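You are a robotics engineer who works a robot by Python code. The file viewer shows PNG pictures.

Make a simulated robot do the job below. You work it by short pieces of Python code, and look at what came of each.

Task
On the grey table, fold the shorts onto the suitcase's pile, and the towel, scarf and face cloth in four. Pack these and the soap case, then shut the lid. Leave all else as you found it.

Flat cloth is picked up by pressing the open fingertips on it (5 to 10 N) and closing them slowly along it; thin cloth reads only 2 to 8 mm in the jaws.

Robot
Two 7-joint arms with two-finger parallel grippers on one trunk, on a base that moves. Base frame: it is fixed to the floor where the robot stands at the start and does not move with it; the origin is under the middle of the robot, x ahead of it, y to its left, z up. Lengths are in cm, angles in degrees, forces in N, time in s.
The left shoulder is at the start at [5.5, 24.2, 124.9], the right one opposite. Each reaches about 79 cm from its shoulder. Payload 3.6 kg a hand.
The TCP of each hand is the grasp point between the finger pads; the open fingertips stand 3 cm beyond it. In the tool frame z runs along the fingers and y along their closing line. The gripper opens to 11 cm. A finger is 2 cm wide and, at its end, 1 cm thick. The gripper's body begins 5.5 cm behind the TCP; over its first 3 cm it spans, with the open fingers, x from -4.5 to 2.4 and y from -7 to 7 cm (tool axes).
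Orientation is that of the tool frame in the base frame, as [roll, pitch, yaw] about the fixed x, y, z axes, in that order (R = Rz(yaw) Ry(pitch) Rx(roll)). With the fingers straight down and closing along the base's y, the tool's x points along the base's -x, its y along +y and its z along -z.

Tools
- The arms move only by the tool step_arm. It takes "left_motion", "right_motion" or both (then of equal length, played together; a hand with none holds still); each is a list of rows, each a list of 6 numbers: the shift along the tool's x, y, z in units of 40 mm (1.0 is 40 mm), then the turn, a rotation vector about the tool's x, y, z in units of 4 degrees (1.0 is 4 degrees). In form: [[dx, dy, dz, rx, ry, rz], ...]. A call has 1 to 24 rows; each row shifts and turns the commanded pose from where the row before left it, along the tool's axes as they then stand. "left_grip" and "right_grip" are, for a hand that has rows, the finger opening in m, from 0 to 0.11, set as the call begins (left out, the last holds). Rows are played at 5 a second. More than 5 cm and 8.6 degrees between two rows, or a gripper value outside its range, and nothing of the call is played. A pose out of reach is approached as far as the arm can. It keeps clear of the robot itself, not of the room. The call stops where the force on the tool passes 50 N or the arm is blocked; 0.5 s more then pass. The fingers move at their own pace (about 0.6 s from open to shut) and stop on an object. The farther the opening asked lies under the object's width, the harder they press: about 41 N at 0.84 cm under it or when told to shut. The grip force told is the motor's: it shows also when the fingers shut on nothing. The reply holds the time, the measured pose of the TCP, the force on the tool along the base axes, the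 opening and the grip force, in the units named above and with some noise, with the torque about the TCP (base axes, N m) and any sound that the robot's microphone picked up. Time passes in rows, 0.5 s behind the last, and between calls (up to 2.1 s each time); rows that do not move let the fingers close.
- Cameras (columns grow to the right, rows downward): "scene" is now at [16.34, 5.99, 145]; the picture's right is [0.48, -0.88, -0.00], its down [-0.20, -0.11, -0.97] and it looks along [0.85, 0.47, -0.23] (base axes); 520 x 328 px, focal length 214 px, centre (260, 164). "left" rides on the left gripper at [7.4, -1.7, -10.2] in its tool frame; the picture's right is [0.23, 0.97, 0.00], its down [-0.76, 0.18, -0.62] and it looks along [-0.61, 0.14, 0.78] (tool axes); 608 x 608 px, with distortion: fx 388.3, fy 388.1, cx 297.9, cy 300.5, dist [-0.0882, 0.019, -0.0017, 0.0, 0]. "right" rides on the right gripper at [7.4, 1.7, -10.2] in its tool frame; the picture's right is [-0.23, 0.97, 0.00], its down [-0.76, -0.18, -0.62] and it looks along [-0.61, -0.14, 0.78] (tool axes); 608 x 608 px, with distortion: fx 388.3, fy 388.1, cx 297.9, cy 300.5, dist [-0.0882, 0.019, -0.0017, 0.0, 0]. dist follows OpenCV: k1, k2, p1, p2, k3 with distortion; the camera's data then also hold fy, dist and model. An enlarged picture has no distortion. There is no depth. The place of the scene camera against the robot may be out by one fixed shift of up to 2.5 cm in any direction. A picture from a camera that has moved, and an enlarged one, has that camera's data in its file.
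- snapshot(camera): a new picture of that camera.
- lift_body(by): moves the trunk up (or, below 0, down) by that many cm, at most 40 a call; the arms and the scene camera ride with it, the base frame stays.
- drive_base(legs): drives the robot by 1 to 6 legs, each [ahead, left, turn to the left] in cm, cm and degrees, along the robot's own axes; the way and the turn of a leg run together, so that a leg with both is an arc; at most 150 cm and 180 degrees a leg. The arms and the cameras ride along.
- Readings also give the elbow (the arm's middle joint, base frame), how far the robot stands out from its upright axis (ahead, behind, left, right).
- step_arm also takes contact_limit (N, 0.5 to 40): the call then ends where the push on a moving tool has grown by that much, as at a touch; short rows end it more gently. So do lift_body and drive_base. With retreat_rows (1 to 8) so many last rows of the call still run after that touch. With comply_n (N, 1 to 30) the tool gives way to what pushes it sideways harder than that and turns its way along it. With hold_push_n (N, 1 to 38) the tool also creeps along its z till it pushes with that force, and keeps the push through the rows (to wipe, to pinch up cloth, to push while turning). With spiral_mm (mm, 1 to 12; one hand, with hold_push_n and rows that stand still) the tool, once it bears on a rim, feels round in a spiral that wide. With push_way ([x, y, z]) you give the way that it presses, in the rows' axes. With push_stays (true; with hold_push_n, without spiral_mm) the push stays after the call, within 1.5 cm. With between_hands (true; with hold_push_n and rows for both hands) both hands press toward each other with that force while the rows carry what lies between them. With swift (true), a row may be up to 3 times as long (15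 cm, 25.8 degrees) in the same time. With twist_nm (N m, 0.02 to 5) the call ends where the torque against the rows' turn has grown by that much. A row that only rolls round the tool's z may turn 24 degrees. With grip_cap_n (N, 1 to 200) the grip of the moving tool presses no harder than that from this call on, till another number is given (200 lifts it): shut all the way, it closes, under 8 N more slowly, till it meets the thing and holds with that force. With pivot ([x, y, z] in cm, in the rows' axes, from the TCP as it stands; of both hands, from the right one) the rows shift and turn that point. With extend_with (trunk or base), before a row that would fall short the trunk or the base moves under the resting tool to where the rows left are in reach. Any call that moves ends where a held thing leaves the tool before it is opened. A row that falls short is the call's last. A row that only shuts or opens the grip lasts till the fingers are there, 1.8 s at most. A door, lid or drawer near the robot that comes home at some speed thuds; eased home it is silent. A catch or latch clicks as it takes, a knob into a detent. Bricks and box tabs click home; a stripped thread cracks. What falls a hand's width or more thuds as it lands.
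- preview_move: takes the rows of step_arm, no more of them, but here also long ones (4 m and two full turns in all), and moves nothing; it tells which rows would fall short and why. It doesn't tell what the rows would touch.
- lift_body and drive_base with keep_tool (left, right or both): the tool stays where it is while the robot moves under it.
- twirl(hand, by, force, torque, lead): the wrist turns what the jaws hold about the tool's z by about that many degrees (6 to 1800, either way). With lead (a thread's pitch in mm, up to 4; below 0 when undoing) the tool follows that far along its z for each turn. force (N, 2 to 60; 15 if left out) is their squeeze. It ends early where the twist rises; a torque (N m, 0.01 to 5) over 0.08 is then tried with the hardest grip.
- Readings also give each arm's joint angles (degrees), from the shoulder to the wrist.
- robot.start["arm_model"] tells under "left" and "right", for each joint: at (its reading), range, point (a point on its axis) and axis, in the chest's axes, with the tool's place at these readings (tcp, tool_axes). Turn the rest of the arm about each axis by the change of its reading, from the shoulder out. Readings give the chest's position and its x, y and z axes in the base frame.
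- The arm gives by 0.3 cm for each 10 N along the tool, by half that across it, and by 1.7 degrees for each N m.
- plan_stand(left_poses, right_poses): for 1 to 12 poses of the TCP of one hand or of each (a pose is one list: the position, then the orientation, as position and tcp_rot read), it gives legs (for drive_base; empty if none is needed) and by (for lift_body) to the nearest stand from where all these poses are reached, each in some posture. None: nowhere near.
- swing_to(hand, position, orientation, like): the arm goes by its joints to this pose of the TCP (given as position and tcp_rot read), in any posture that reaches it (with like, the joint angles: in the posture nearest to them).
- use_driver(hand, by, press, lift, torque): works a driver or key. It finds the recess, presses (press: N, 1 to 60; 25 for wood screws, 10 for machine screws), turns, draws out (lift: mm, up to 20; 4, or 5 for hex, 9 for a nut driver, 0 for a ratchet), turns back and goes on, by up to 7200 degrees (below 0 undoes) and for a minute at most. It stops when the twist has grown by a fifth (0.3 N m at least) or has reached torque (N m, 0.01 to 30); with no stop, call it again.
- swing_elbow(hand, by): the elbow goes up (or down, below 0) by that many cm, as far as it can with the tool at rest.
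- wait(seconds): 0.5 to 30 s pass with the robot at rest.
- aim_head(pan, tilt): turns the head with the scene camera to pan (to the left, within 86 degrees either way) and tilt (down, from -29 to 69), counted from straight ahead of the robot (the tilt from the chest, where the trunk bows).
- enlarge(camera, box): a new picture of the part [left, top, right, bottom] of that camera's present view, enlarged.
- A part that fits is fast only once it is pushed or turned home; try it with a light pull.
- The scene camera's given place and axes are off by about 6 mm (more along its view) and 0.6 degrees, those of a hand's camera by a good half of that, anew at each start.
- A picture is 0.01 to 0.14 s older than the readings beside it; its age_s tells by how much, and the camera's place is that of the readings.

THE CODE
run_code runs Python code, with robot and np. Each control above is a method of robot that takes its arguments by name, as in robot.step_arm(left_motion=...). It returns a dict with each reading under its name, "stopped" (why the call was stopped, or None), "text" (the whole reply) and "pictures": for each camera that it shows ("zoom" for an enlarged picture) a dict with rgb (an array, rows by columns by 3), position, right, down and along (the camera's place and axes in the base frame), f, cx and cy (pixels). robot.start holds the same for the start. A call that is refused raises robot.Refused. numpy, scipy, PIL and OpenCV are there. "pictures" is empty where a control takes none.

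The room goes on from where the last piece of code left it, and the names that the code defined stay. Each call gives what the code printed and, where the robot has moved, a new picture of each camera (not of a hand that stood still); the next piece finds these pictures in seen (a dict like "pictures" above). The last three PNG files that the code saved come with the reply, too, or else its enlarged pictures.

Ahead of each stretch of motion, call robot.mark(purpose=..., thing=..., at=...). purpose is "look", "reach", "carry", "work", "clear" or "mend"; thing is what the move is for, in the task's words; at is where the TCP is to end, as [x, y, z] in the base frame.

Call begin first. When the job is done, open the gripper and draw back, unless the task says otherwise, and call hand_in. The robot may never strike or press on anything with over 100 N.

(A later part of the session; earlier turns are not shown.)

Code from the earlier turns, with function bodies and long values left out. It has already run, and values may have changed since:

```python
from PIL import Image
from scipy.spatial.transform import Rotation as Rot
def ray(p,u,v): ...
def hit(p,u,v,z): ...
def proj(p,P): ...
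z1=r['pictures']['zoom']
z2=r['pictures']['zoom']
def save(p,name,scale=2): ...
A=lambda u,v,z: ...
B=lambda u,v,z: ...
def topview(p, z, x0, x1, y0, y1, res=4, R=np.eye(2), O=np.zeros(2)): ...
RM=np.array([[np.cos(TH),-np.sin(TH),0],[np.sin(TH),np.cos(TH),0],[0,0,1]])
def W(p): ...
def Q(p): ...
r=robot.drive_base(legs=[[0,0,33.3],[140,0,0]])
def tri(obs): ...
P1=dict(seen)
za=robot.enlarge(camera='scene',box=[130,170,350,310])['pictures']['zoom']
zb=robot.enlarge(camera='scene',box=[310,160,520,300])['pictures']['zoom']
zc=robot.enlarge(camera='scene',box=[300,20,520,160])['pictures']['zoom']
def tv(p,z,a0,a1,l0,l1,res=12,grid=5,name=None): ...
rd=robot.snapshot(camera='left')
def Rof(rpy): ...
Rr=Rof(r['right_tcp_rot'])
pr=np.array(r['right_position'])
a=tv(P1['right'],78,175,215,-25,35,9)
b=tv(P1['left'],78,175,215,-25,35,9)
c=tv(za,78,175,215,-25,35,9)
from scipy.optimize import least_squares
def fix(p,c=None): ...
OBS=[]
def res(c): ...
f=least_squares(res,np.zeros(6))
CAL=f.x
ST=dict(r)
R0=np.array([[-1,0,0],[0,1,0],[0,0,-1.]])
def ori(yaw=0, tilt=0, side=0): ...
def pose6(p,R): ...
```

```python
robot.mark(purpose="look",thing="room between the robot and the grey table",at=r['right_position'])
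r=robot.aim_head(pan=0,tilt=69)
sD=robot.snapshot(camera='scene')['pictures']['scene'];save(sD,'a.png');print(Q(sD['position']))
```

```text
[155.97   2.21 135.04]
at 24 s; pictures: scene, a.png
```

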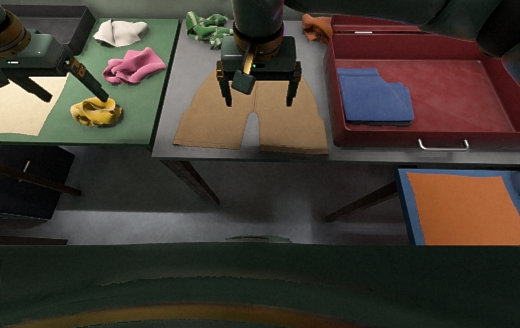

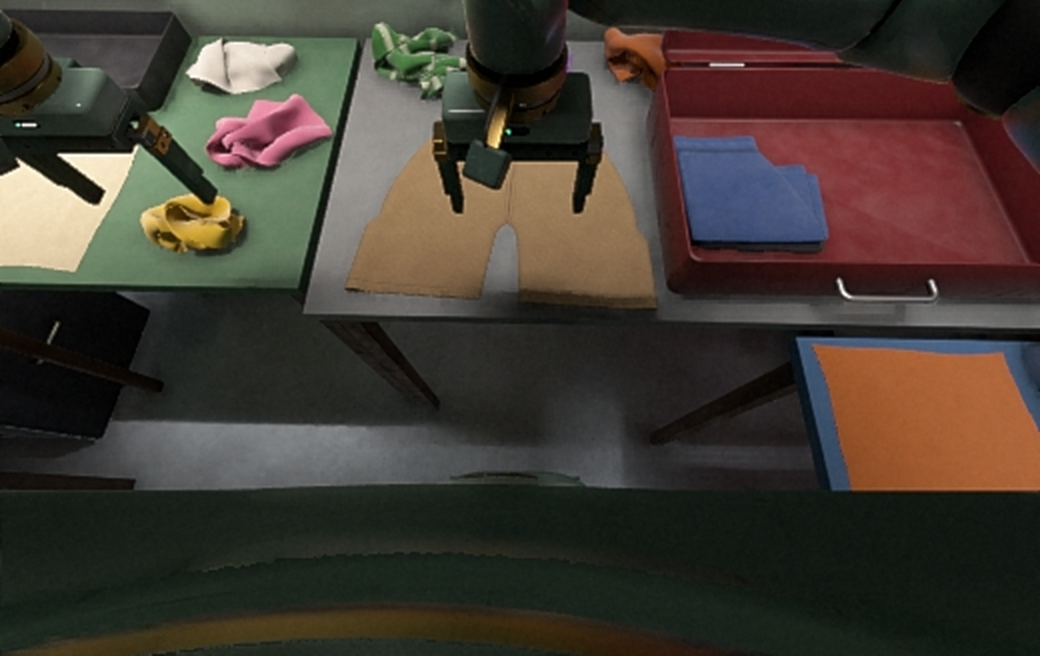

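```python
def fix0(p):
    # start pictures were taken at heading 0
    q=fix(p); q['position']=np.array(p['position'])+CAL[:3]; return q
Z2=fix0(z2);Z1=fix0(z1);ZB=fix(zb);ZC=fix(zc);SD=fix(sD)
for nm,o in dict(rimFL=[(Z1,399,155),(ZB,252/2,457/2)],hL=[(Z2,223,247),(ZB,612/2,506/2)],hR=[(Z2,281,245),(ZB,843/2,510/2)],
   lidhL=[(Z2,117,25),(ZC,240/2,101/2)],lidhR=[(Z2,157,25),(ZC,399/2,101/2)],lidTL=[(Z2,107,41),(ZC,180/2,166/2)],
   pileBR=[(Z1,478,136),(ZB,322/2,144/2)],waistL=[(Z1,160,146),(fix(za),438/2,57/2)],waistR=[(Z1,322,140),(fix(za),774/2,69/2)],hemL=[(Z1,59,223),(fix(za),86,235.5)],
   hingeL=[(Z1,436,84),(SD,727/2,64/2)]).items():
    X,e=tri(o);print(nm,Q(X),e)
AM=robot.start['arm_model']
def fk(h,q):
    m=AM[h];T=np.eye(4);pts=[];axs=[]
    for i in range(7):
        p=np.array(m['point'][i]);ax=np.array(m['axis'][i]);ax=ax/np.linalg.norm(ax)
        pts.append(T[:3,:3]@p+T[:3,3]);axs.append(T[:3,:3]@ax)
        Ri=Rot.from_rotvec(ax*np.radians(q[i]-m['at'][i])).as_matrix();Ti=np.eye(4);Ti[:3,:3]=Ri;Ti[:3,3]=p-Ri@p;T=T@Ti
    return T[:3,:3]@np.array(m['tcp'])+T[:3,3],T[:3,:3]@np.array(m['tool_axes']).T,np.array(pts),np.array(axs)
def chest(st): return Q(st['chest position']),RM.T@np.array(st['chest axes']).T
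def ik(h,p,R,C,q0,w=0.02):
    cp,cR=C;pl=cR.T@(np.array(p)-cp);Rl=cR.T@R;rg=np.array(AM[h]['range'])
    def f(q):
        t,Rt,_,_=fk(h,q);return np.r_[t-pl,np.degrees(Rot.from_matrix(Rl.T@Rt).as_rotvec())*0.5,w*0.1*(q-q0)]
    s=least_squares(f,np.clip(q0,rg[:,0]+3.1,rg[:,1]-3.1),bounds=(rg[:,0]+3,rg[:,1]-3))
    _,_,pts,_=fk(h,s.x)
    return s.x,np.linalg.norm(s.fun[:6]),pts@cR.T+cp
C=chest(r)
for h in('left','right'):
    t,Rt,pts,_=fk(h,r[h+'_joint angles']);print(C[1]@t+C[0],Q(r[h+'_position']),pts[[1,3,5]]@C[1].T+C[0])
    print(np.linalg.norm(pts[3]-pts[1]),np.linalg.norm(pts[5]-pts[3]),np.linalg.norm(t-pts[5]))
```

```text
rimFL [186.81 -23.4   84.95] [0.24, 0.24]
hL [186.08 -44.39  81.34] [0.23, 0.23]
hR [185.88 -56.74  81.88] [0.5, 0.5]
lidhL [242.51 -26.98 121.48] [0.96, 0.96]
lidhR [239.81 -36.91 122.08] [1.17, 1.17]
lidTL [245.2  -24.68 116.7 ] [0.68, 0.68]
pileBR [216.13 -39.8   77.7 ] [0.04, 0.04]
waistL [219.91  14.37  75.76] [1.86, 1.86]
waistR [220.19 -13.43  75.74] [0.76, 0.76]
hemL [184.93  24.9   77.18] [1.67, 1.67]
hingeL [228.67 -34.13  82.9 ] [0.13, 0.13]
[185.89  40.6  101.03] [185.93  40.6  100.98] [[148.66  26.22 124.89]
 [160.54  54.21 117.31]
 [185.92  40.56 120.04]]
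31.33693562017359 28.949039702063693 19.006404183313187
[184.98   1.29 102.08] [185.03   1.29 102.04] [[149.69 -22.11 124.89]
 [180.31 -27.27 120.7 ]
 [184.96   1.31 121.08]]
31.32990470127751 28.951708104560932 19.000281576638816
at 24 s; pictures: none, as the robot has not moved
```

```python
for a in (205,210,215,220,225,230,235,240,250,260):
    q=robot.plan_stand(left_poses=[pose6((a,24,81),ori())],right_poses=[pose6((a,-20,81),ori())]); print(a,q['text'].replace('\n',' '))
def rows_to(p0,Ra,p1,Rb,n):
    out=[];p0=np.array(p0,float);p1=np.array(p1,float);rv=Rot.from_matrix(Ra.T@Rb).as_rotvec();Rc=Ra
    for i in range(n):
        out.append([float(x) for x in np.r_[Rc.T@(p1-p0)/n/4,np.degrees(rv)/n/4]]);Rc=Rc@Rot.from_rotvec(rv/n).as_matrix()
    return out
def cur(h,st=None):
    st=ST if st is None else st
    return Q(st[h+'_position']),RM.T@Rof(st[h+'_tcp_rot'])
ST=dict(r)
p,R=cur('right')
for a in (200,205,210,220):
    print(robot.preview_move(right_motion=rows_to(p,R,(a,-10,81),ori(),6))['text'])
```

```text
205 legs: [[7.5, 0.0, 0.0]] by: -10.0
210 legs: [[7.5, 0.0, 0.0]] by: -20.0
215 legs: [[7.5, 0.0, 0.0]] by: -30.0
220 legs: [[22.5, 0.0, 0.0]] by: -10.0
225 legs: [[22.5, 0.0, 0.0]] by: -10.0
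230 legs: None by: None
235 legs: None by: None
240 legs: None by: None
250 legs: None by: None
260 legs: None by: None
every row is in reach
right hand would fall short: row 6 (row 6: joint 7 at its end (1 is at the shoulder); short by 2.5 cm and 0.0 degrees; the last pose is in reach with the trunk moved by -10.0 cm; with extend_with the robot looks for a place from which the rows are in reach)
right hand would fall short: row 5, 6 (row 5: joint 7 at its end (1 is at the shoulder); short by 2.5 cm and 0.0 degrees; the last pose is in reach with the trunk moved by -20.0 cm; with extend_with the robot looks for a place from which the rows are in reach)
right hand would fall short: row 4, 5, 6 (row 4: joint 7 at its end (1 is at the shoulder); short by 4.4 cm and 0.0 degrees; the last pose is in reach with the trunk moved by -30.0 cm; with extend_with the robot looks for a place from which the rows are in reach)
at 24 s; pictures: scene
```

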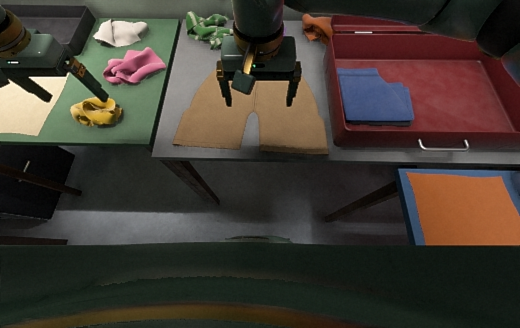

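```python
robot.mark(purpose="reach",thing="shorts",at=list(W([204,1,92])))
robot.aim_head(pan=0,tilt=50)
r=robot.lift_body(by=-10);print(chest(r),r['stands out'],cur('left',r)[0],cur('right',r)[0])
r=robot.drive_base(legs=[[18.5,0,-1.1]]);ST=dict(r)
print(r['text']);print(Q(list(r['robot x, y, heading'][:2])+[0]),chest(r))
```

```text
(array([150.27,   2.1 , 114.99]), array([[ 0.98, -0.02,  0.18],
       [ 0.02,  1.  ,  0.  ],
       [-0.18, -0.  ,  0.98]])) [48.0, 32.0, 60.0, 35.0] [185.8   40.61  91.04] [184.92   1.28  92.11]
time_s: 29.9
left_position: [149.1, 146.59, 90.94]
left_tcp_rot: [179.9, -0.2, -145.8]
left_ft_force: [0.3, 0.1, 0.1]
left_wrist_torque: [-0.01, 0.03, 0.0]
left_gripper_width: 11.02
left_grip_force: 0.1
left_joint angles: [65.3, 73.5, -57.9, 114.9, 117.6, -112.8, 76.1]
left_elbow: [120.12, 146.07, 109.39]
right_position: [169.38, 112.91, 91.98]
right_tcp_rot: [-179.9, -0.1, -146.9]
right_ft_force: [0.4, 0.2, 0.0]
right_wrist_torque: [-0.03, 0.04, -0.01]
right_gripper_width: 11.02
right_grip_force: 0.0
right_joint angles: [108.2, 15.0, -104.6, 108.3, -113.6, 90.5, -114.4]
right_elbow: [183.11, 88.39, 118.0]
trunk travel left (down, up): [-26.3, 50.0]
robot x, y, heading: [133.89, 91.42, 33.3]
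stands out: [48.0, 30.0, 60.0, 35.0]
chest position: [139.73, 95.08, 114.95]
chest axes: [[0.8192, 0.543, -0.1846], [-0.5525, 0.8335, -0.0002], [0.1538, 0.1021, 0.9828]]
head pan, tilt: [-0.1, 50.1]
[162.11   2.33   0.  ] (array([169.  ,   2.16, 114.95]), array([[ 0.98, -0.  ,  0.18],
       [ 0.  ,  1.  ,  0.  ],
       [-0.18, -0.  ,  0.98]]))
at 30 s; pictures: scene, right, left
```

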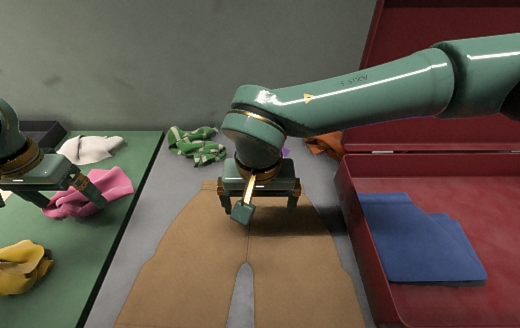

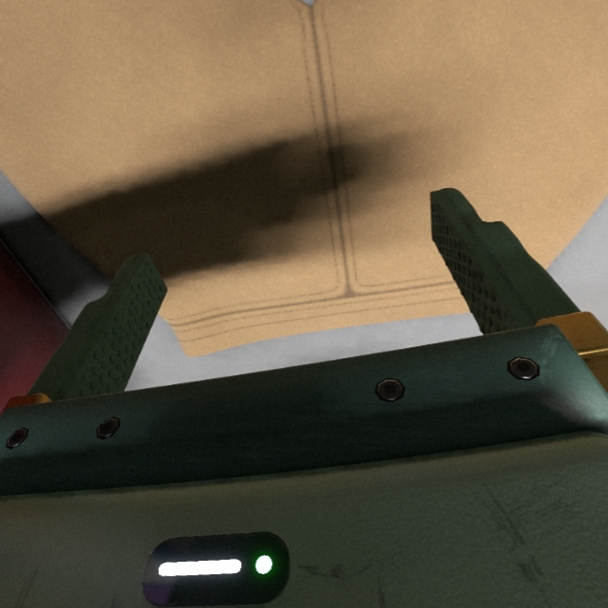

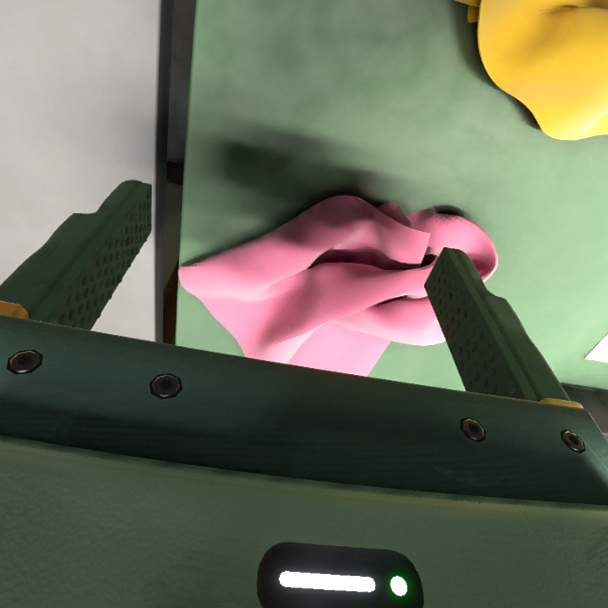

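```python
from scipy.spatial.transform import Slerp
def path_rows(p0,Ra,pts):
    out=[];p=np.array(p0,float);R=Ra
    for p1,Rb in pts:
        p1=np.array(p1,float)
        out.append([float(x) for x in np.r_[R.T@(p1-p)/4,np.degrees(Rot.from_matrix(R.T@Rb).as_rotvec())/4]]);p=p1;R=Rb
    return out
def tip(p,R): return np.array(p,float)-R[:,2]*3.0   # TCP for fingertip point p
def pv(L=None,Rr=None):
    kw={}
    if L: kw['left_motion']=path_rows(*cur('left'),L)
    if Rr: kw['right_motion']=path_rows(*cur('right'),Rr)
    return robot.preview_move(**kw)['text']
def T(p,**k):
    R=ori(**k);return (tip(p,R),R)
for tl in (0,-15,-30):
  for yw in (0,-20,-45):
    L=[T((187,24,86),tilt=tl,yaw=yw),T((187,24,78),tilt=tl,yaw=yw),T((186,15,92),tilt=tl,yaw=yw),T((186,3,97),tilt=tl,yaw=yw),T((185,-9,92),tilt=tl,side=-15,yaw=yw),T((185,-18,80),tilt=tl,side=-25,yaw=yw)]
    Rr=[T((215,14,86)),T((215,14,78)),T((215,9,87)),T((215,2,90)),T((215,-5,87)),T((215,-11,80))]
    print(tl,yw,pv(L,Rr))
tv(seen['right'],78,195,225,-20,25,20,name='t.png');
```

```text
0 0 left hand would fall short: row 1, 2, 3, 4, 5, 6 (row 1: joint 4 at its end (1 is at the shoulder); short by 9.4 cm and 0.0 degrees; the last pose is in reach with the trunk moved by 5.0 cm; with extend_with the robot looks for a place from which the rows are in reach)
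0 -20 left hand would fall short: row 1, 2, 3, 4, 5, 6 (row 1: joint 4 at its end (1 is at the shoulder); short by 9.4 cm and 8.0 degrees; the last pose is in reach with the trunk moved by 5.0 cm; with extend_with the robot looks for a place from which the rows are in reach)
0 -45 left hand would fall short: row 1, 2, 3, 4, 5, 6 (row 1: joint 4 at its end (1 is at the shoulder); short by 9.3 cm and 17.0 degrees; the last pose is in reach with the trunk moved by 5.0 cm; with extend_with the robot looks for a place from which the rows are in reach)
-15 0 left hand would fall short: row 1, 3, 4, 5, 6 (row 1: joint 4 at its end (1 is at the shoulder); short by 2.5 cm and 1.0 degrees; another posture of the arm reaches the last pose; with extend_with the robot looks for a place from which the rows are in reach)
-15 -20 left hand would fall short: row 1, 3, 4, 5, 6 (row 1: joint 4 at its end (1 is at the shoulder); short by 2.5 cm and 2.0 degrees; another posture of the arm reaches the last pose; with extend_with the robot looks for a place from which the rows are in reach)
-15 -45 left hand would fall short: row 1, 3, 4, 5, 6 (row 1: joint 4 at its end (1 is at the shoulder); short by 2.1 cm and 4.0 degrees; another posture of the arm reaches the last pose; with extend_with the robot looks for a place from which the rows are in reach)
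-30 0 every row is in reach
-30 -20 every row is in reach
-30 -45 left hand would fall short: row 4, 5, 6 (row 4: the arm would meet the robot's body; short by 10.3 cm and 0.0 degrees; another posture of the arm reaches the last pose; with extend_with the robot looks for a place from which the rows are in reach)
at 30 s; pictures: scene, t.png
```

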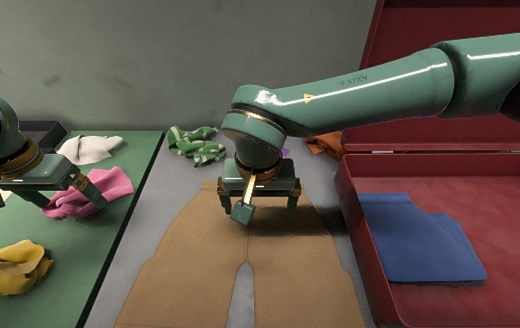

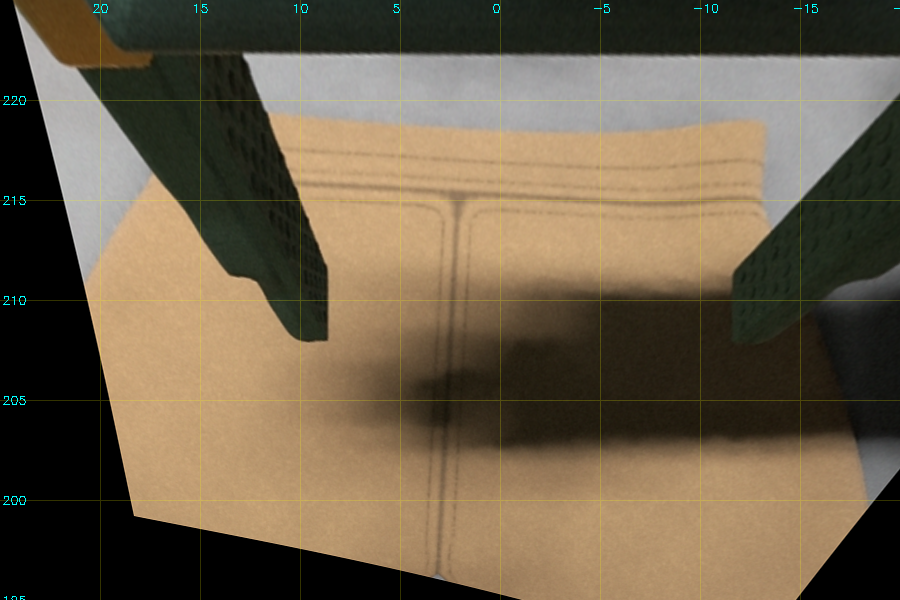

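```python
P2=dict(seen); P2['left']=robot.snapshot(camera='left')['pictures']['left'];P2['right']=robot.snapshot(camera='right')['pictures']['right']
zd=robot.enlarge(camera='scene',box=[130,150,390,328])['pictures']['zoom'];save(zd,'a.png')
ze=robot.enlarge(camera='scene',box=[150,100,370,200])['pictures']['zoom'];save(ze,'b.png')
print(zd['rgb'].shape,ze['rgb'].shape)
```

```text
(328, 520, 3) (328, 520, 3)
at 30 s; pictures: a.png, b.png
```

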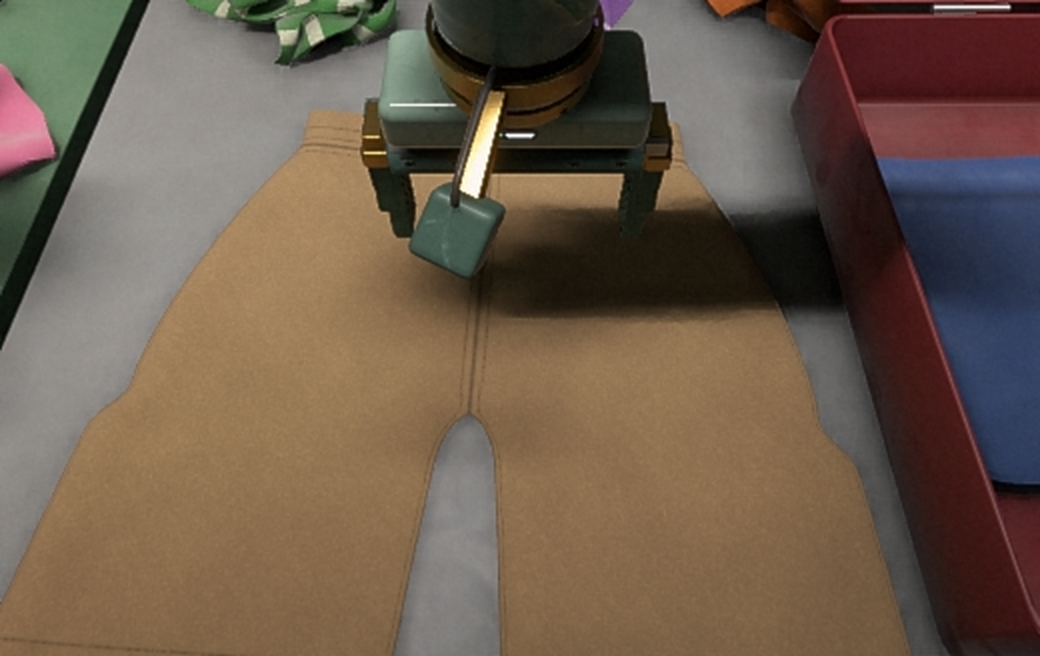

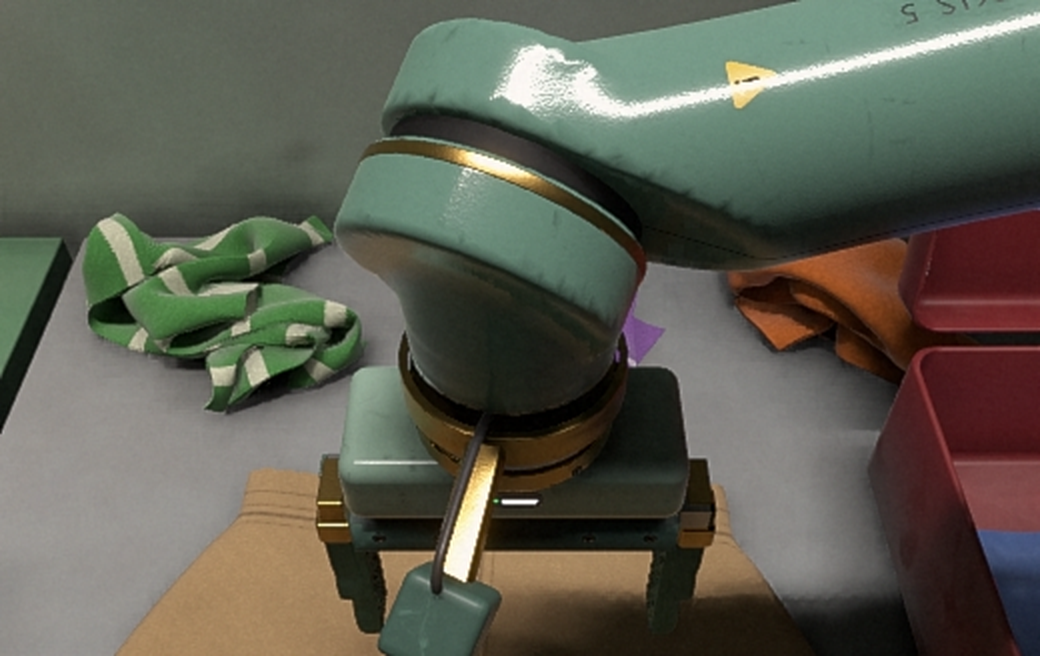

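```python
pts=dict(
 hRo=[('s',za,965/2,533/2),('r',P1['right'],55,146),('0',z1,383,220)],
 hRi=[('s',za,611/2,508/2),('r',P1['right'],288,99),('0',z1,243,223)],
 hLi=[('s',za,512/2,499/2),('r',P1['right'],361,87),('0',z1,201,226)],
 hLo=[('s',za,86,235.5),('l',P1['left'],110,47),('0',z1,59,223)],
 cr=[('s',zd,469/2,413/2),('r',P1['right'],340,240),('r',P2['right'],310,3),('0',z1,231,193)],
 wL=[('s',za,438/2,57/2),('s',zd,309/2,112/2),('0',z1,160,146)],
 wR=[('s',za,774/2,69/2),('s',zd,679/2,124/2),('r',P2['right'],186,355),('0',z1,322,140)],
 bL=[('s',za,290/2,272/2),('s',zd,130/2,391/2),('l',P1['left'],95,203),('r',P1['right'],552,220)],
 bR=[('s',za,889/2,313/2),('s',zd,821/2,430/2)])
names=list(pts)
p2,R2=np.array(ST['right_position']),Rof(ST['right_tcp_rot'])
FT=[(za,470/2,316/2,pr+Rr_@np.array([1,6,3])) for Rr_ in [Rof([180,-0.1,-145.7])]]+[(za,748/2,316/2,pr+Rof([180,-0.1,-145.7])@np.array([1,-6,3])),
    (ze,370/2,633/2,p2+R2@np.array([1,6,3])),(ze,662/2,633/2,p2+R2@np.array([1,-6,3]))]
def res(x):
    c=x[:6];zs=x[6];cr_=np.r_[x[7:13]];cl=x[13:19];o=[]
    for i,n in enumerate(names):
        X=W([x[19+2*i],x[20+2*i],zs])
        for k,p,u,v in pts[n]:
            if k=='s':q=fix(p,c);sg=0.15
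            elif k=='0':
                q=fix(p,c);q['position']=np.array(p['position'])+c[:3];sg=0.6
            else: q=fix(p,cr_ if k=='r' else cl);sg=0.15
            o+=list((proj(q,X)-[u,v])/q['f']*np.linalg.norm(X-q['position'])/sg)
    for p,u,v,X in FT:
        q=fix(p,c);o+=list((proj(q,X)-[u,v])/q['f']*np.linalg.norm(X-q['position'])/0.3)
    return np.r_[o,c[:3]/2,c[3:]/0.5,cr_[:3]/0.3,cr_[3:]/0.3,cl[:3]/0.3,cl[3:]/0.3]
x0=np.r_[CAL,79,np.zeros(12),np.ravel([Q(hit(fix(pts[n][0][1]),*pts[n][0][2:],79))[:2] for n in names])]
f=least_squares(res,x0);x=f.x;print(x[:6],x[6],x[7:13],x[13:19]);print(dict(zip(names,x[19:].reshape(-1,2).round(1).tolist())));print(f.fun)
CAL=x[:6].copy();CR=x[7:13].copy();CL=x[13:19].copy()
Z2=fix0(z2);Z1=fix0(z1);ZB=fix(zb);ZC=fix(zc);SD=fix(sD)
for nm,o in dict(rimFL=[(Z1,399,155),(ZB,252/2,457/2)],hL=[(Z2,223,247),(ZB,612/2,506/2)],
   lidhL=[(Z2,117,25),(ZC,240/2,101/2)],lidhR=[(Z2,157,25),(ZC,399/2,101/2)],lidTL=[(Z2,107,41),(ZC,180/2,166/2)],
   pileBR=[(Z1,478,136),(ZB,322/2,144/2),(fix(P2['scene']),405,192.5)],
   hingeL=[(Z1,436,84),(SD,727/2,64/2),(fix(zd),972/2,8/2)]).items():
    X,e=tri(o);print(nm,Q(X),e)
```

```text
[ 1.1  -1.8   0.11  0.74 -0.16  0.16] 79.88982459819493 [-0.    0.32 -0.29  0.2   0.31 -0.31] [ 0.17 -0.38  0.39 -0.34 -0.76  0.22]
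{'hRo': [182.3, -18.1], 'hRi': [183.2, 1.4], 'hLi': [183.5, 6.9], 'hLo': [184.6, 26.0], 'cr': [196.2, 3.5], 'wL': [217.6, 16.2], 'wR': [216.5, -11.2], 'bL': [197.7, 23.4], 'bR': [195.3, -16.4]}
[ 0.17 -0.18  0.11 -0.23 -0.1  -0.26 -0.41  0.03 -0.51  0.12 -0.48 -0.46 -0.33  0.47 -0.25  0.45 -0.13 -1.06  3.34  1.16  3.29  0.02  0.33  0.02 -0.12  0.88
 -0.39  0.49  0.32  0.35 -0.35 -1.03 -0.12  0.23  0.37 -0.17 -1.01 -0.06  0.7   1.12 -0.25 -0.94  0.67 -0.17  0.78  0.86 -2.23 -0.36 -1.17 -1.54 -4.24  0.52
  0.53 -1.24  0.16  0.21 -0.15 -0.16  0.43 -0.42 -0.12 -0.26  0.37 -0.14 -0.24 -0.02  0.55 -0.9   0.05  1.48 -0.33  0.32 -0.01  1.08 -0.97  0.65  1.03 -1.04
  0.57 -1.28  1.29 -1.12 -2.53  0.72]
rimFL [185.24 -20.78  88.14] [0.16, 0.16]
hL [184.93 -41.05  83.9 ] [0.13, 0.13]
lidhL [228.51 -22.81 125.28] [0.1, 0.1]
lidhR [229.52 -32.62 125.08] [0.09, 0.09]
lidTL [229.96 -20.5  121.33] [0.14, 0.14]
pileBR [212.22 -35.88  81.88] [0.15, 0.18, 0.06]
hingeL [219.67 -29.96  88.85] [0.33, 0.38, 0.16]
at 30 s; pictures: none, as the robot has not moved
```

```python
robot.mark(purpose="reach",thing="shorts",at=list(W([187,25,83])))
r=robot.lift_body(by=10,keep_tool='both');ST=dict(r);print(r['stopped'],chest(r),cur('left')[0],cur('right')[0],r['left_joint angles'],r['right_joint angles'])
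for tl in (0,-10,-20):
  for yw in (0,-20):
    L=[T((187,25,85),tilt=tl,yaw=yw),T((187,25,80),tilt=tl,yaw=yw),T((186,16,94),tilt=tl-10,yaw=yw),T((186,4,98),tilt=tl-10,yaw=yw),T((185,-8,94),tilt=tl-10,side=-15,yaw=yw),T((185,-17,82),tilt=tl-10,side=-25,yaw=yw)]
    Rr=[T((215,15,86)),T((215,15,80)),T((215,10,89)),T((215,2,92)),T((215,-5,89)),T((215,-10,82))]
    print(tl,yw,pv(L,Rr))
```

```text
None (array([165.72,   2.19, 124.96]), array([[ 1. , -0. ,  0.1],
       [ 0. ,  1. ,  0. ],
       [-0.1, -0. ,  1. ]])) [205.07  39.95  90.88] [203.39   0.7   91.93] [51.9, 64.5, -61.5, 101.6, 100.6, -98.7, 64.7] [92.6, 11.5, -112.1, 96.0, -118.5, 80.4, -116.3]
0 0 left hand would fall short: row 4, 5, 6 (row 4: the arm would meet the robot's body; short by 11.2 cm and 0.0 degrees; another posture of the arm reaches the last pose; with extend_with the robot looks for a place from which the rows are in reach)
right hand would fall short: row 1, 2, 3 (row 1: joint 2 at its end (1 is at the shoulder); short by 2.6 cm and 0.0 degrees; another posture of the arm reaches the last pose; with extend_with the robot looks for a place from which the rows are in reach)
0 -20 left hand would fall short: row 4, 5, 6 (row 4: the arm would meet the robot's body; short by 9.2 cm and 0.0 degrees; another posture of the arm reaches the last pose; with extend_with the robot looks for a place from which the rows are in reach)
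right hand would fall short: row 1, 2, 3 (row 1: joint 2 at its end (1 is at the shoulder); short by 2.6 cm and 0.0 degrees; another posture of the arm reaches the last pose; with extend_with the robot looks for a place from which the rows are in reach)
-10 0 left hand would fall short: row 4, 5, 6 (row 4: the arm would meet the robot's body; short by 2.6 cm and 0.0 degrees; another posture of the arm reaches the last pose; with extend_with the robot looks for a place from which the rows are in reach)
right hand would fall short: row 1, 2, 3 (row 1: joint 2 at its end (1 is at the shoulder); short by 2.6 cm and 0.0 degrees; another posture of the arm reaches the last pose; with extend_with the robot looks for a place from which the rows are in reach)
-10 -20 left hand would fall short: row 5, 6 (row 5: the arm would meet the robot's body; short by 10.4 cm and 13.0 degrees; another posture of the arm reaches the last pose; with extend_with the robot looks for a place from which the rows are in reach)
right hand would fall short: row 1, 2, 3 (row 1: joint 2 at its end (1 is at the shoulder); short by 2.6 cm and 0.0 degrees; another posture of the arm reaches the last pose; with extend_with the robot looks for a place from which the rows are in reach)
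-20 0 right hand would fall short: row 1, 2, 3 (row 1: joint 2 at its end (1 is at the shoulder); short by 2.6 cm and 0.0 degrees; another posture of the arm reaches the last pose; with extend_with the robot looks for a place from which the rows are in reach)
-20 -20 right hand would fall short: row 1, 2, 3 (row 1: joint 2 at its end (1 is at the shoulder); short by 2.6 cm and 0.0 degrees; another posture of the arm reaches the last pose; with extend_with the robot looks for a place from which the rows are in reach)
at 32 s; pictures: scene
```

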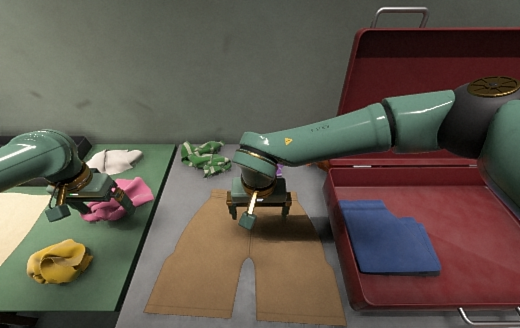

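```python
for tr,yr in ((15,0),(20,0),(25,0),(20,10),(15,15)):
    Rr=[T((215.3,13.2,86),tilt=tr,yaw=yr),T((215.3,13.2,79.7),tilt=tr,yaw=yr),T((215,10,87),tilt=tr),T((215,3,91),tilt=tr),T((215,-4,88),tilt=tr),T((215,-6,82),tilt=tr)]
    print(tr,yr,pv(None,Rr))
for tl in (-10,-15,-20):
    L=[T((186.7,22.7,85),tilt=tl),T((186.7,22.7,79.7),tilt=tl),T((186,16,91),tilt=-20),T((186,4,96),tilt=-25),T((185,-8,91),tilt=-25),T((185,-13,82),tilt=-25,side=-8)]
    print(tl,pv(L))
zz=robot.enlarge(camera='scene',box=[140,290,240,328])
```

```text
15 0 every row is in reach
20 0 every row is in reach
25 0 every row is in reach
20 10 every row is in reach
15 15 every row is in reach
-10 left hand would fall short: row 5, 6 (row 5: the arm would meet the other arm; short by 9.8 cm and 0.0 degrees; another posture of the arm reaches the last pose; with extend_with the robot looks for a place from which the rows are in reach)
-15 left hand would fall short: row 5, 6 (row 5: the arm would meet the other arm; short by 9.8 cm and 0.0 degrees; another posture of the arm reaches the last pose; with extend_with the robot looks for a place from which the rows are in reach)
-20 left hand would fall short: row 5, 6 (row 5: the arm would meet the other arm; short by 9.8 cm and 0.0 degrees; another posture of the arm reaches the last pose; with extend_with the robot looks for a place from which the rows are in reach)
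at 32 s; pictures: scene, 076_zoom.png
```

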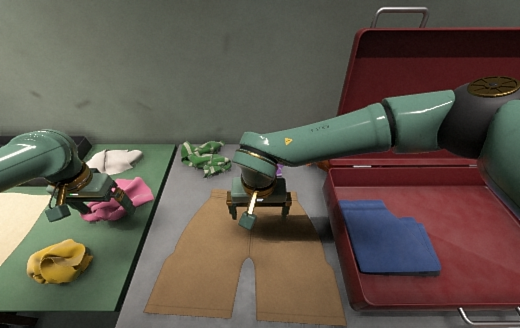

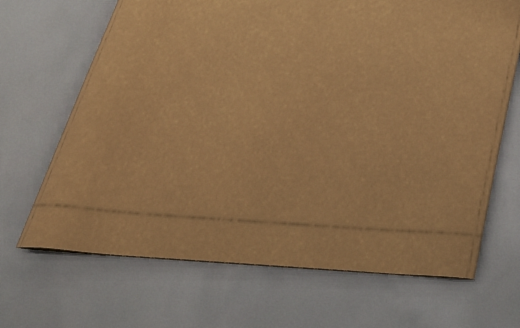

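```python
for tl,te,sd in ((-15,-15,-8),(-20,-20,-8),(-15,-20,-20),(-20,-25,-8)):
  for tr in (5,0):
    L=[T((186.7,22.7,85),tilt=-10),T((186.7,22.7,79.7),tilt=-10),T((186,16,91),tilt=tl),T((186,4,96),tilt=tl),T((185,-8,91),tilt=te,side=sd/2),T((185,-13,82),tilt=te,side=sd)]
    Rr=[T((215.3,13.2,86),tilt=15),T((215.3,13.2,79.7),tilt=15),T((215,10,86),tilt=12),T((215,3,89),tilt=8),T((215,-4,86),tilt=tr),T((215,-6,82),tilt=tr)]
    print(tl,te,sd,tr,pv(L,Rr)[:160])
```

```text
-15 -15 -8 5 left hand would fall short: row 4, 5, 6 (row 4: the arm would meet the robot's body; short by 7.9 cm and 0.0 degrees; another posture of the arm reaches the las
-15 -15 -8 0 left hand would fall short: row 4, 5, 6 (row 4: the arm would meet the robot's body; short by 7.9 cm and 0.0 degrees; another posture of the arm reaches the las
-20 -20 -8 5 left hand would fall short: row 4, 5, 6 (row 4: the arm would meet the robot's body; short by 2.7 cm and 0.0 degrees; another posture of the arm reaches the las
-20 -20 -8 0 left hand would fall short: row 4, 5, 6 (row 4: the arm would meet the robot's body; short by 2.7 cm and 0.0 degrees; another posture of the arm reaches the las
-15 -20 -20 5 left hand would fall short: row 4, 5, 6 (row 4: the arm would meet the robot's body; short by 7.9 cm and 0.0 degrees; another posture of the arm reaches the las
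-15 -20 -20 0 left hand would fall short: row 4, 5, 6 (row 4: the arm would meet the robot's body; short by 7.9 cm and 0.0 degrees; another posture of the arm reaches the las
-20 -25 -8 5 left hand would fall short: row 4, 5, 6 (row 4: the arm would meet the robot's body; short by 2.7 cm and 0.0 degrees; another posture of the arm reaches the las
-20 -25 -8 0 left hand would fall short: row 4, 5, 6 (row 4: the arm would meet the robot's body; short by 2.7 cm and 0.0 degrees; another posture of the arm reaches the las
at 32 s; pictures: scene
```

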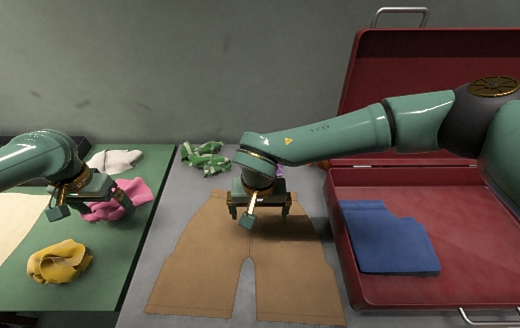

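```python
for tl,te,sd,zt in ((-28,-25,-8,92),(-25,-20,-8,91),(-30,-30,-10,93),(-25,-25,-20,91)):
  for tr in (5,):
    L=[T((186.7,22.7,85),tilt=-10),T((186.7,22.7,79.7),tilt=-10),T((186,15,zt-3),tilt=-20),T((186,4,zt),tilt=tl),T((185,-7,zt-3),tilt=te,side=sd/2),T((185,-13,82),tilt=te,side=sd)]
    Rr=[T((215.3,13.2,86),tilt=15),T((215.3,13.2,79.7),tilt=15),T((215,9,85),tilt=12),T((215,3,87),tilt=8),T((215,-3,85),tilt=tr),T((215,-6,82),tilt=tr)]
    print(tl,te,sd,tr,pv(L,Rr)[:160])
```

```text
-28 -25 -8 5 every row is in reach
-25 -20 -8 5 every row is in reach
-30 -30 -10 5 every row is in reach
-25 -25 -20 5 every row is in reach
at 32 s; pictures: scene
```

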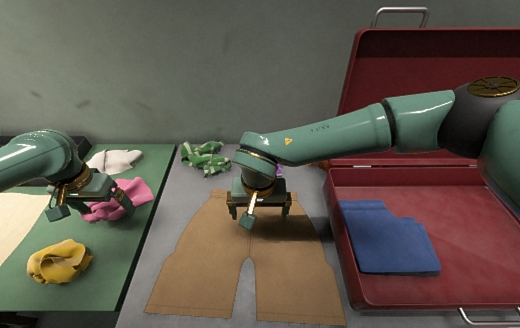

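```python
from scipy.interpolate import PchipInterpolator
def plan(L=None,R=None,step=3.5,astep=7.0,ease=True,nmin=1):
    H={h:[cur(h)]+[(np.array(p,float),Rm) for p,Rm in w] for h,w in (('left',L),('right',R)) if w}
    n=max(len(w) for w in H.values())
    assert all(len(w)==n for w in H.values())
    seg=[max(max(np.linalg.norm(w[i+1][0]-w[i][0])/step,np.degrees(Rot.from_matrix(w[i][1].T@w[i+1][1]).magnitude())/astep) for w in H.values())+1e-3 for i in range(n-1)]
    t=np.r_[0,np.cumsum(seg)]
    N=max(nmin,int(np.ceil(t[-1]+(1 if ease and t[-1]>2 else 0))))
    while True:
        wts=np.ones(N)
        if ease and N>3: wts[0]=wts[-1]=0.5
        ts=np.cumsum(wts)/wts.sum()*t[-1];ts[-1]=t[-1]
        out={};ok=True
        for h,w in H.items():
            P=np.array([a for a,_ in w])
            pf=PchipInterpolator(t,P);sl=Slerp(t,Rot.from_matrix([b for _,b in w]))
            rows=path_rows(w[0][0],w[0][1],[(pf(x),sl(x).as_matrix()) for x in ts]);out[h]=rows
            A_=np.array(rows)
            if np.linalg.norm(A_[:,:3],axis=1).max()*4>4.9 or np.linalg.norm(A_[:,3:],axis=1).max()*4>8.4: ok=False
        if ok: return out
        N+=1
def show(r=None):
    r=ST if r is None else r
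    for h in('left','right'):
        p,R=cur(h,r);print(h,'tip',p+3*R[:,2],'z',R[:,2],'y',R[:,1],'w',r[h+'_gripper_width'],'gf',r[h+'_grip_force'],'F',Q(r[h+'_ft_force']),'q',r[h+'_joint angles'])
    if r.get('stopped'):print('STOPPED',r['stopped'])
    ex=[l for l in r['text'].split('\n') if not any(l.startswith(k) for k in('time_s','left_','right_','trunk','robot x','stands','chest','head pan'))]
    if ex:print(ex)
def step(**kw):
    global ST
    r=robot.step_arm(**kw);ST=dict(r);return r
def move(L=None,R=None,lg=None,rg=None,step_=3.5,astep=7.0,check=True,quiet=False,nmin=1,tail=0,**kw):
    rows=plan(L,R,step_,astep,nmin=nmin)
    for h in rows: rows[h]=rows[h]+[[0.]*6]*tail
    N=len(next(iter(rows.values())))
    if check and N<=24:
        t=robot.preview_move(**{h+'_motion':v for h,v in rows.items()})['text']
        if 'every row is in reach' not in t: print('NOT MOVED:',t);return None
    for i in range(0,N,24):
        a={h+'_motion':v[i:i+24] for h,v in rows.items()}
        if check and N>24:
            t=robot.preview_move(**a)['text']
            if 'every row is in reach' not in t: print('NOT MOVED further:',t);return None
        if lg is not None and 'left' in rows:a['left_grip']=lg/100
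        if rg is not None and 'right' in rows:a['right_grip']=rg/100
        r=step(**a,**kw)
        if r['stopped']:break
    if not quiet or r['stopped']:show(r)
    return r
def mark(p,thing,at): robot.mark(purpose=p,thing=thing,at=[float(x) for x in W(at)])
def snap(c):
    p=robot.snapshot(camera=c)['pictures'][c];return fix(p,{'scene':CAL,'left':CL,'right':CR}[c])
def zoom(c,box):
    p=robot.enlarge(camera=c,box=[int(b) for b in box])['pictures']['zoom'];return fix(p,{'scene':CAL,'left':CL,'right':CR}[c])
mark('reach','shorts',(186.7,22.7,85))
move(L=[T((194,30,87.5),tilt=-6),T((186.9,22.6,82.2),tilt=-10)],R=[T((211,8,87),tilt=9),T((215.0,13.0,82.2),tilt=15)],lg=4.5,rg=4.5)
a=tv(snap('left'),79.9,178,198,12,32,25,grid=2);b=tv(snap('right'),79.9,205,225,3,23,25,grid=2)
Image.fromarray(np.hstack([a,b])).save('t.png')
```

```text
left tip [186.95  22.57  82.33] z [-0.17 -0.   -0.98] y [ 0.  1. -0.] w 4.49 gf 0.0 F [0.  0.  0.3] q [43.0, 52.8, -77.8, 128.7, 90.3, -106.6, 107.4]
right tip [214.98  12.99  82.29] z [ 0.26 -0.   -0.97] y [ 0.  1. -0.] w 4.49 gf 0.1 F [ 0.39 -0.14  0.1 ] q [78.6, -19.6, -114.9, 40.3, -121.1, 70.1, -129.4]
["left joints allow a turn about the tool's z of: [280.0, -60.0]", "right joints allow a turn about the tool's z of: [310.0, -40.0]"]
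at 34 s; pictures: scene, right, left, t.png
```

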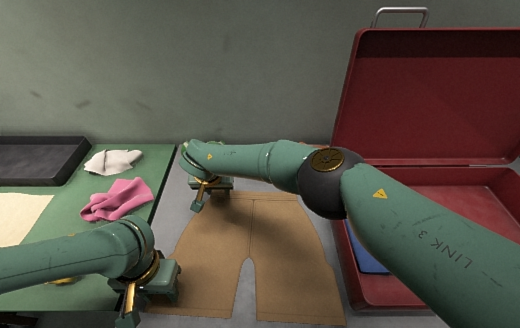

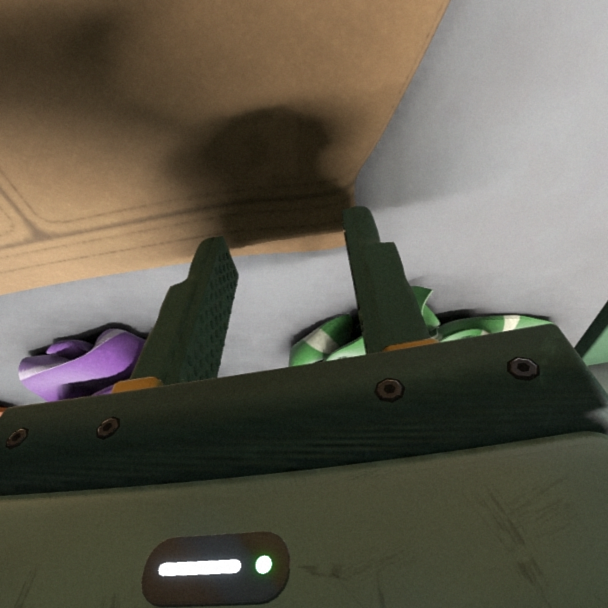

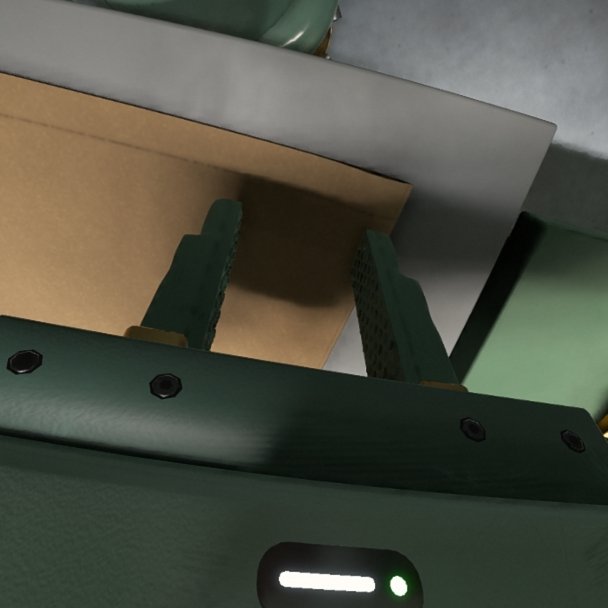

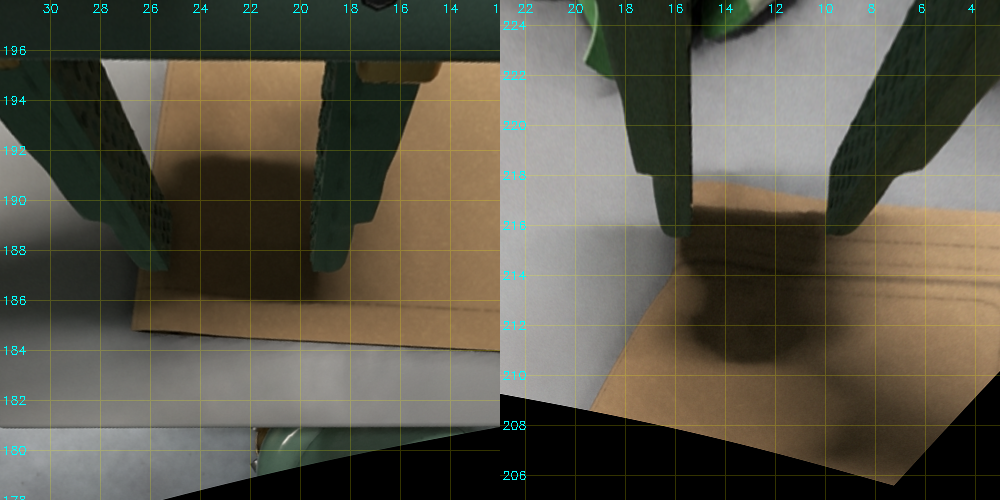

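```python
Z6=[0.]*6
def press(L=None,R=None,n=7,hold=8,**kw):
    a={}
    for h,w in(('left',L),('right',R)):
        if w is not None: a[h+'_motion']=path_rows(*cur(h),w)+[Z6]*hold
    return step(**a,hold_push_n=n,**kw)
mark('reach','shorts',(186.9,22.9,82.6))
r=press(L=[T((186.9,22.9,81.2),tilt=-10)],R=[T((215.2,12.7,81.2),tilt=15)]);show()
```

```text
left tip [186.69  22.86  80.37] z [-0.17  0.   -0.99] y [ 0.  1. -0.] w 4.49 gf 0.1 F [1.63 0.48 7.2 ] q [40.3, 52.5, -78.1, 126.2, 86.0, -103.6, 104.5]
right tip [215.4   12.7   80.56] z [ 0.26 -0.   -0.97] y [ 0.  1. -0.] w 4.49 gf 0.0 F [-1.72 -1.14  6.7 ] q [75.0, -22.0, -114.9, 32.4, -120.1, 68.0, -133.6]
["left joints allow a turn about the tool's z of: [270.0, -60.0]", "right joints allow a turn about the tool's z of: [310.0, -40.0]"]
at 36 s; pictures: scene, right, left
```

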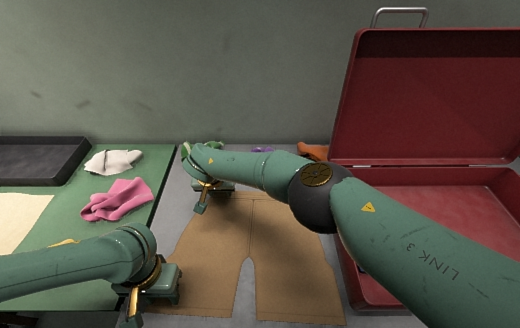

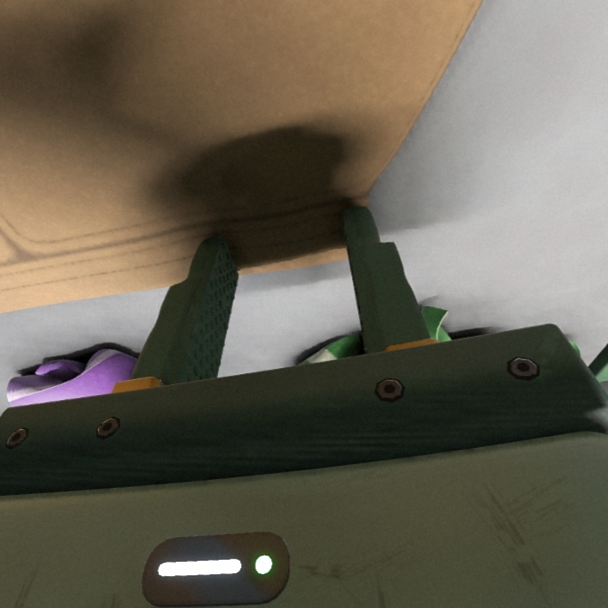

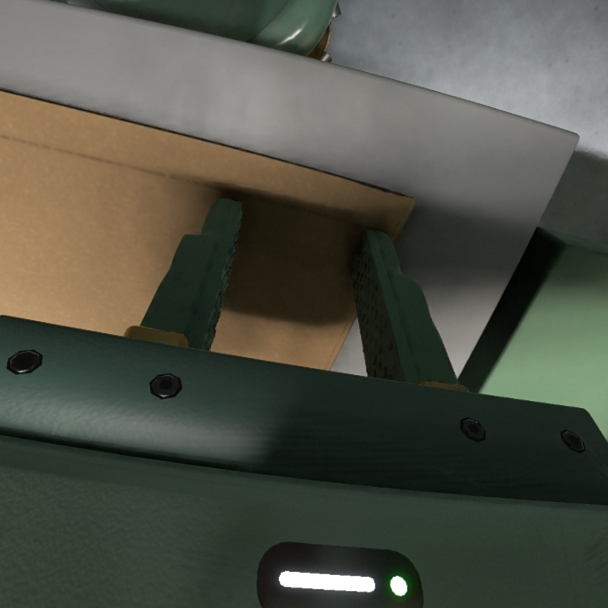

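```python
mark('work','shorts',(186.9,22.9,83.2))
r=step(left_motion=[Z6]*8,right_motion=[Z6]*8,left_grip=0,right_grip=0,hold_push_n=7,grip_cap_n=35);show()
a=zoom('left',[170,120,450,340]);b=zoom('right',[150,120,430,340])
Image.fromarray(np.hstack([a['rgb'],b['rgb']])).save('t.png')
```

```text
left tip [186.72  22.82  80.45] z [-0.17 -0.   -0.99] y [-0.  1. -0.] w 0.41 gf 38.8 F [ 1.89 -1.49  6.7 ] q [40.4, 52.6, -78.0, 126.3, 86.3, -103.5, 104.5]
right tip [215.35  12.72  80.61] z [ 0.26  0.01 -0.97] y [-0.    1.    0.01] w 0.54 gf 34.3 F [-0.67  1.16  6.8 ] q [75.4, -21.1, -114.8, 34.2, -120.2, 67.6, -132.7]
["left joints allow a turn about the tool's z of: [270.0, -60.0]", "right joints allow a turn about the tool's z of: [310.0, -40.0]"]
at 40 s; pictures: scene, right, left, t.png
```

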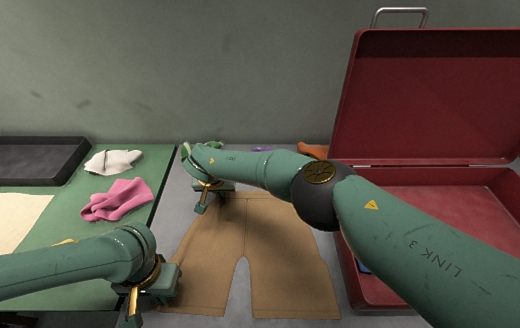

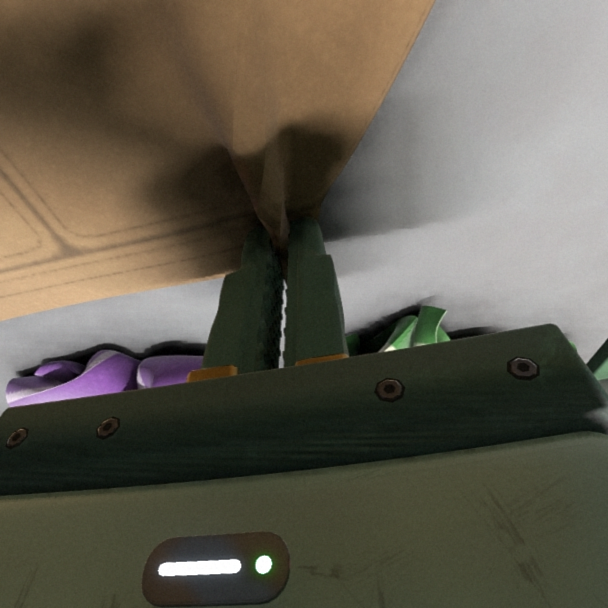

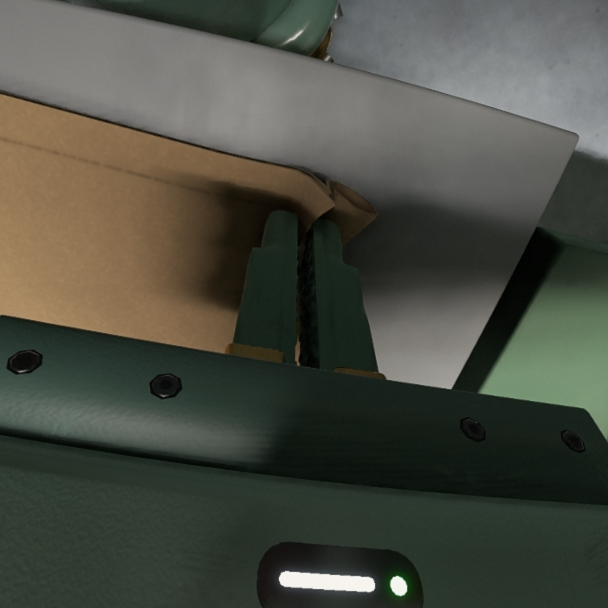

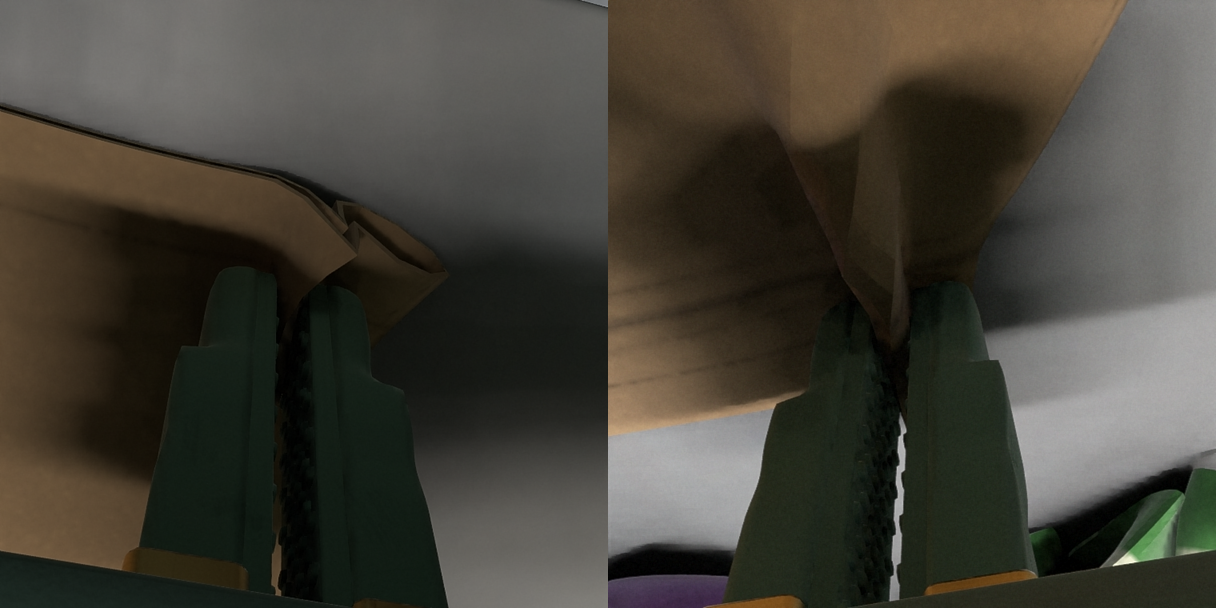

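```python
s=zoom('scene',[130,170,360,328]);tv(s,80.2,178,222,-24,32,18,grid=2,name='t.png');
```

```text
at 40 s; pictures: t.png
```

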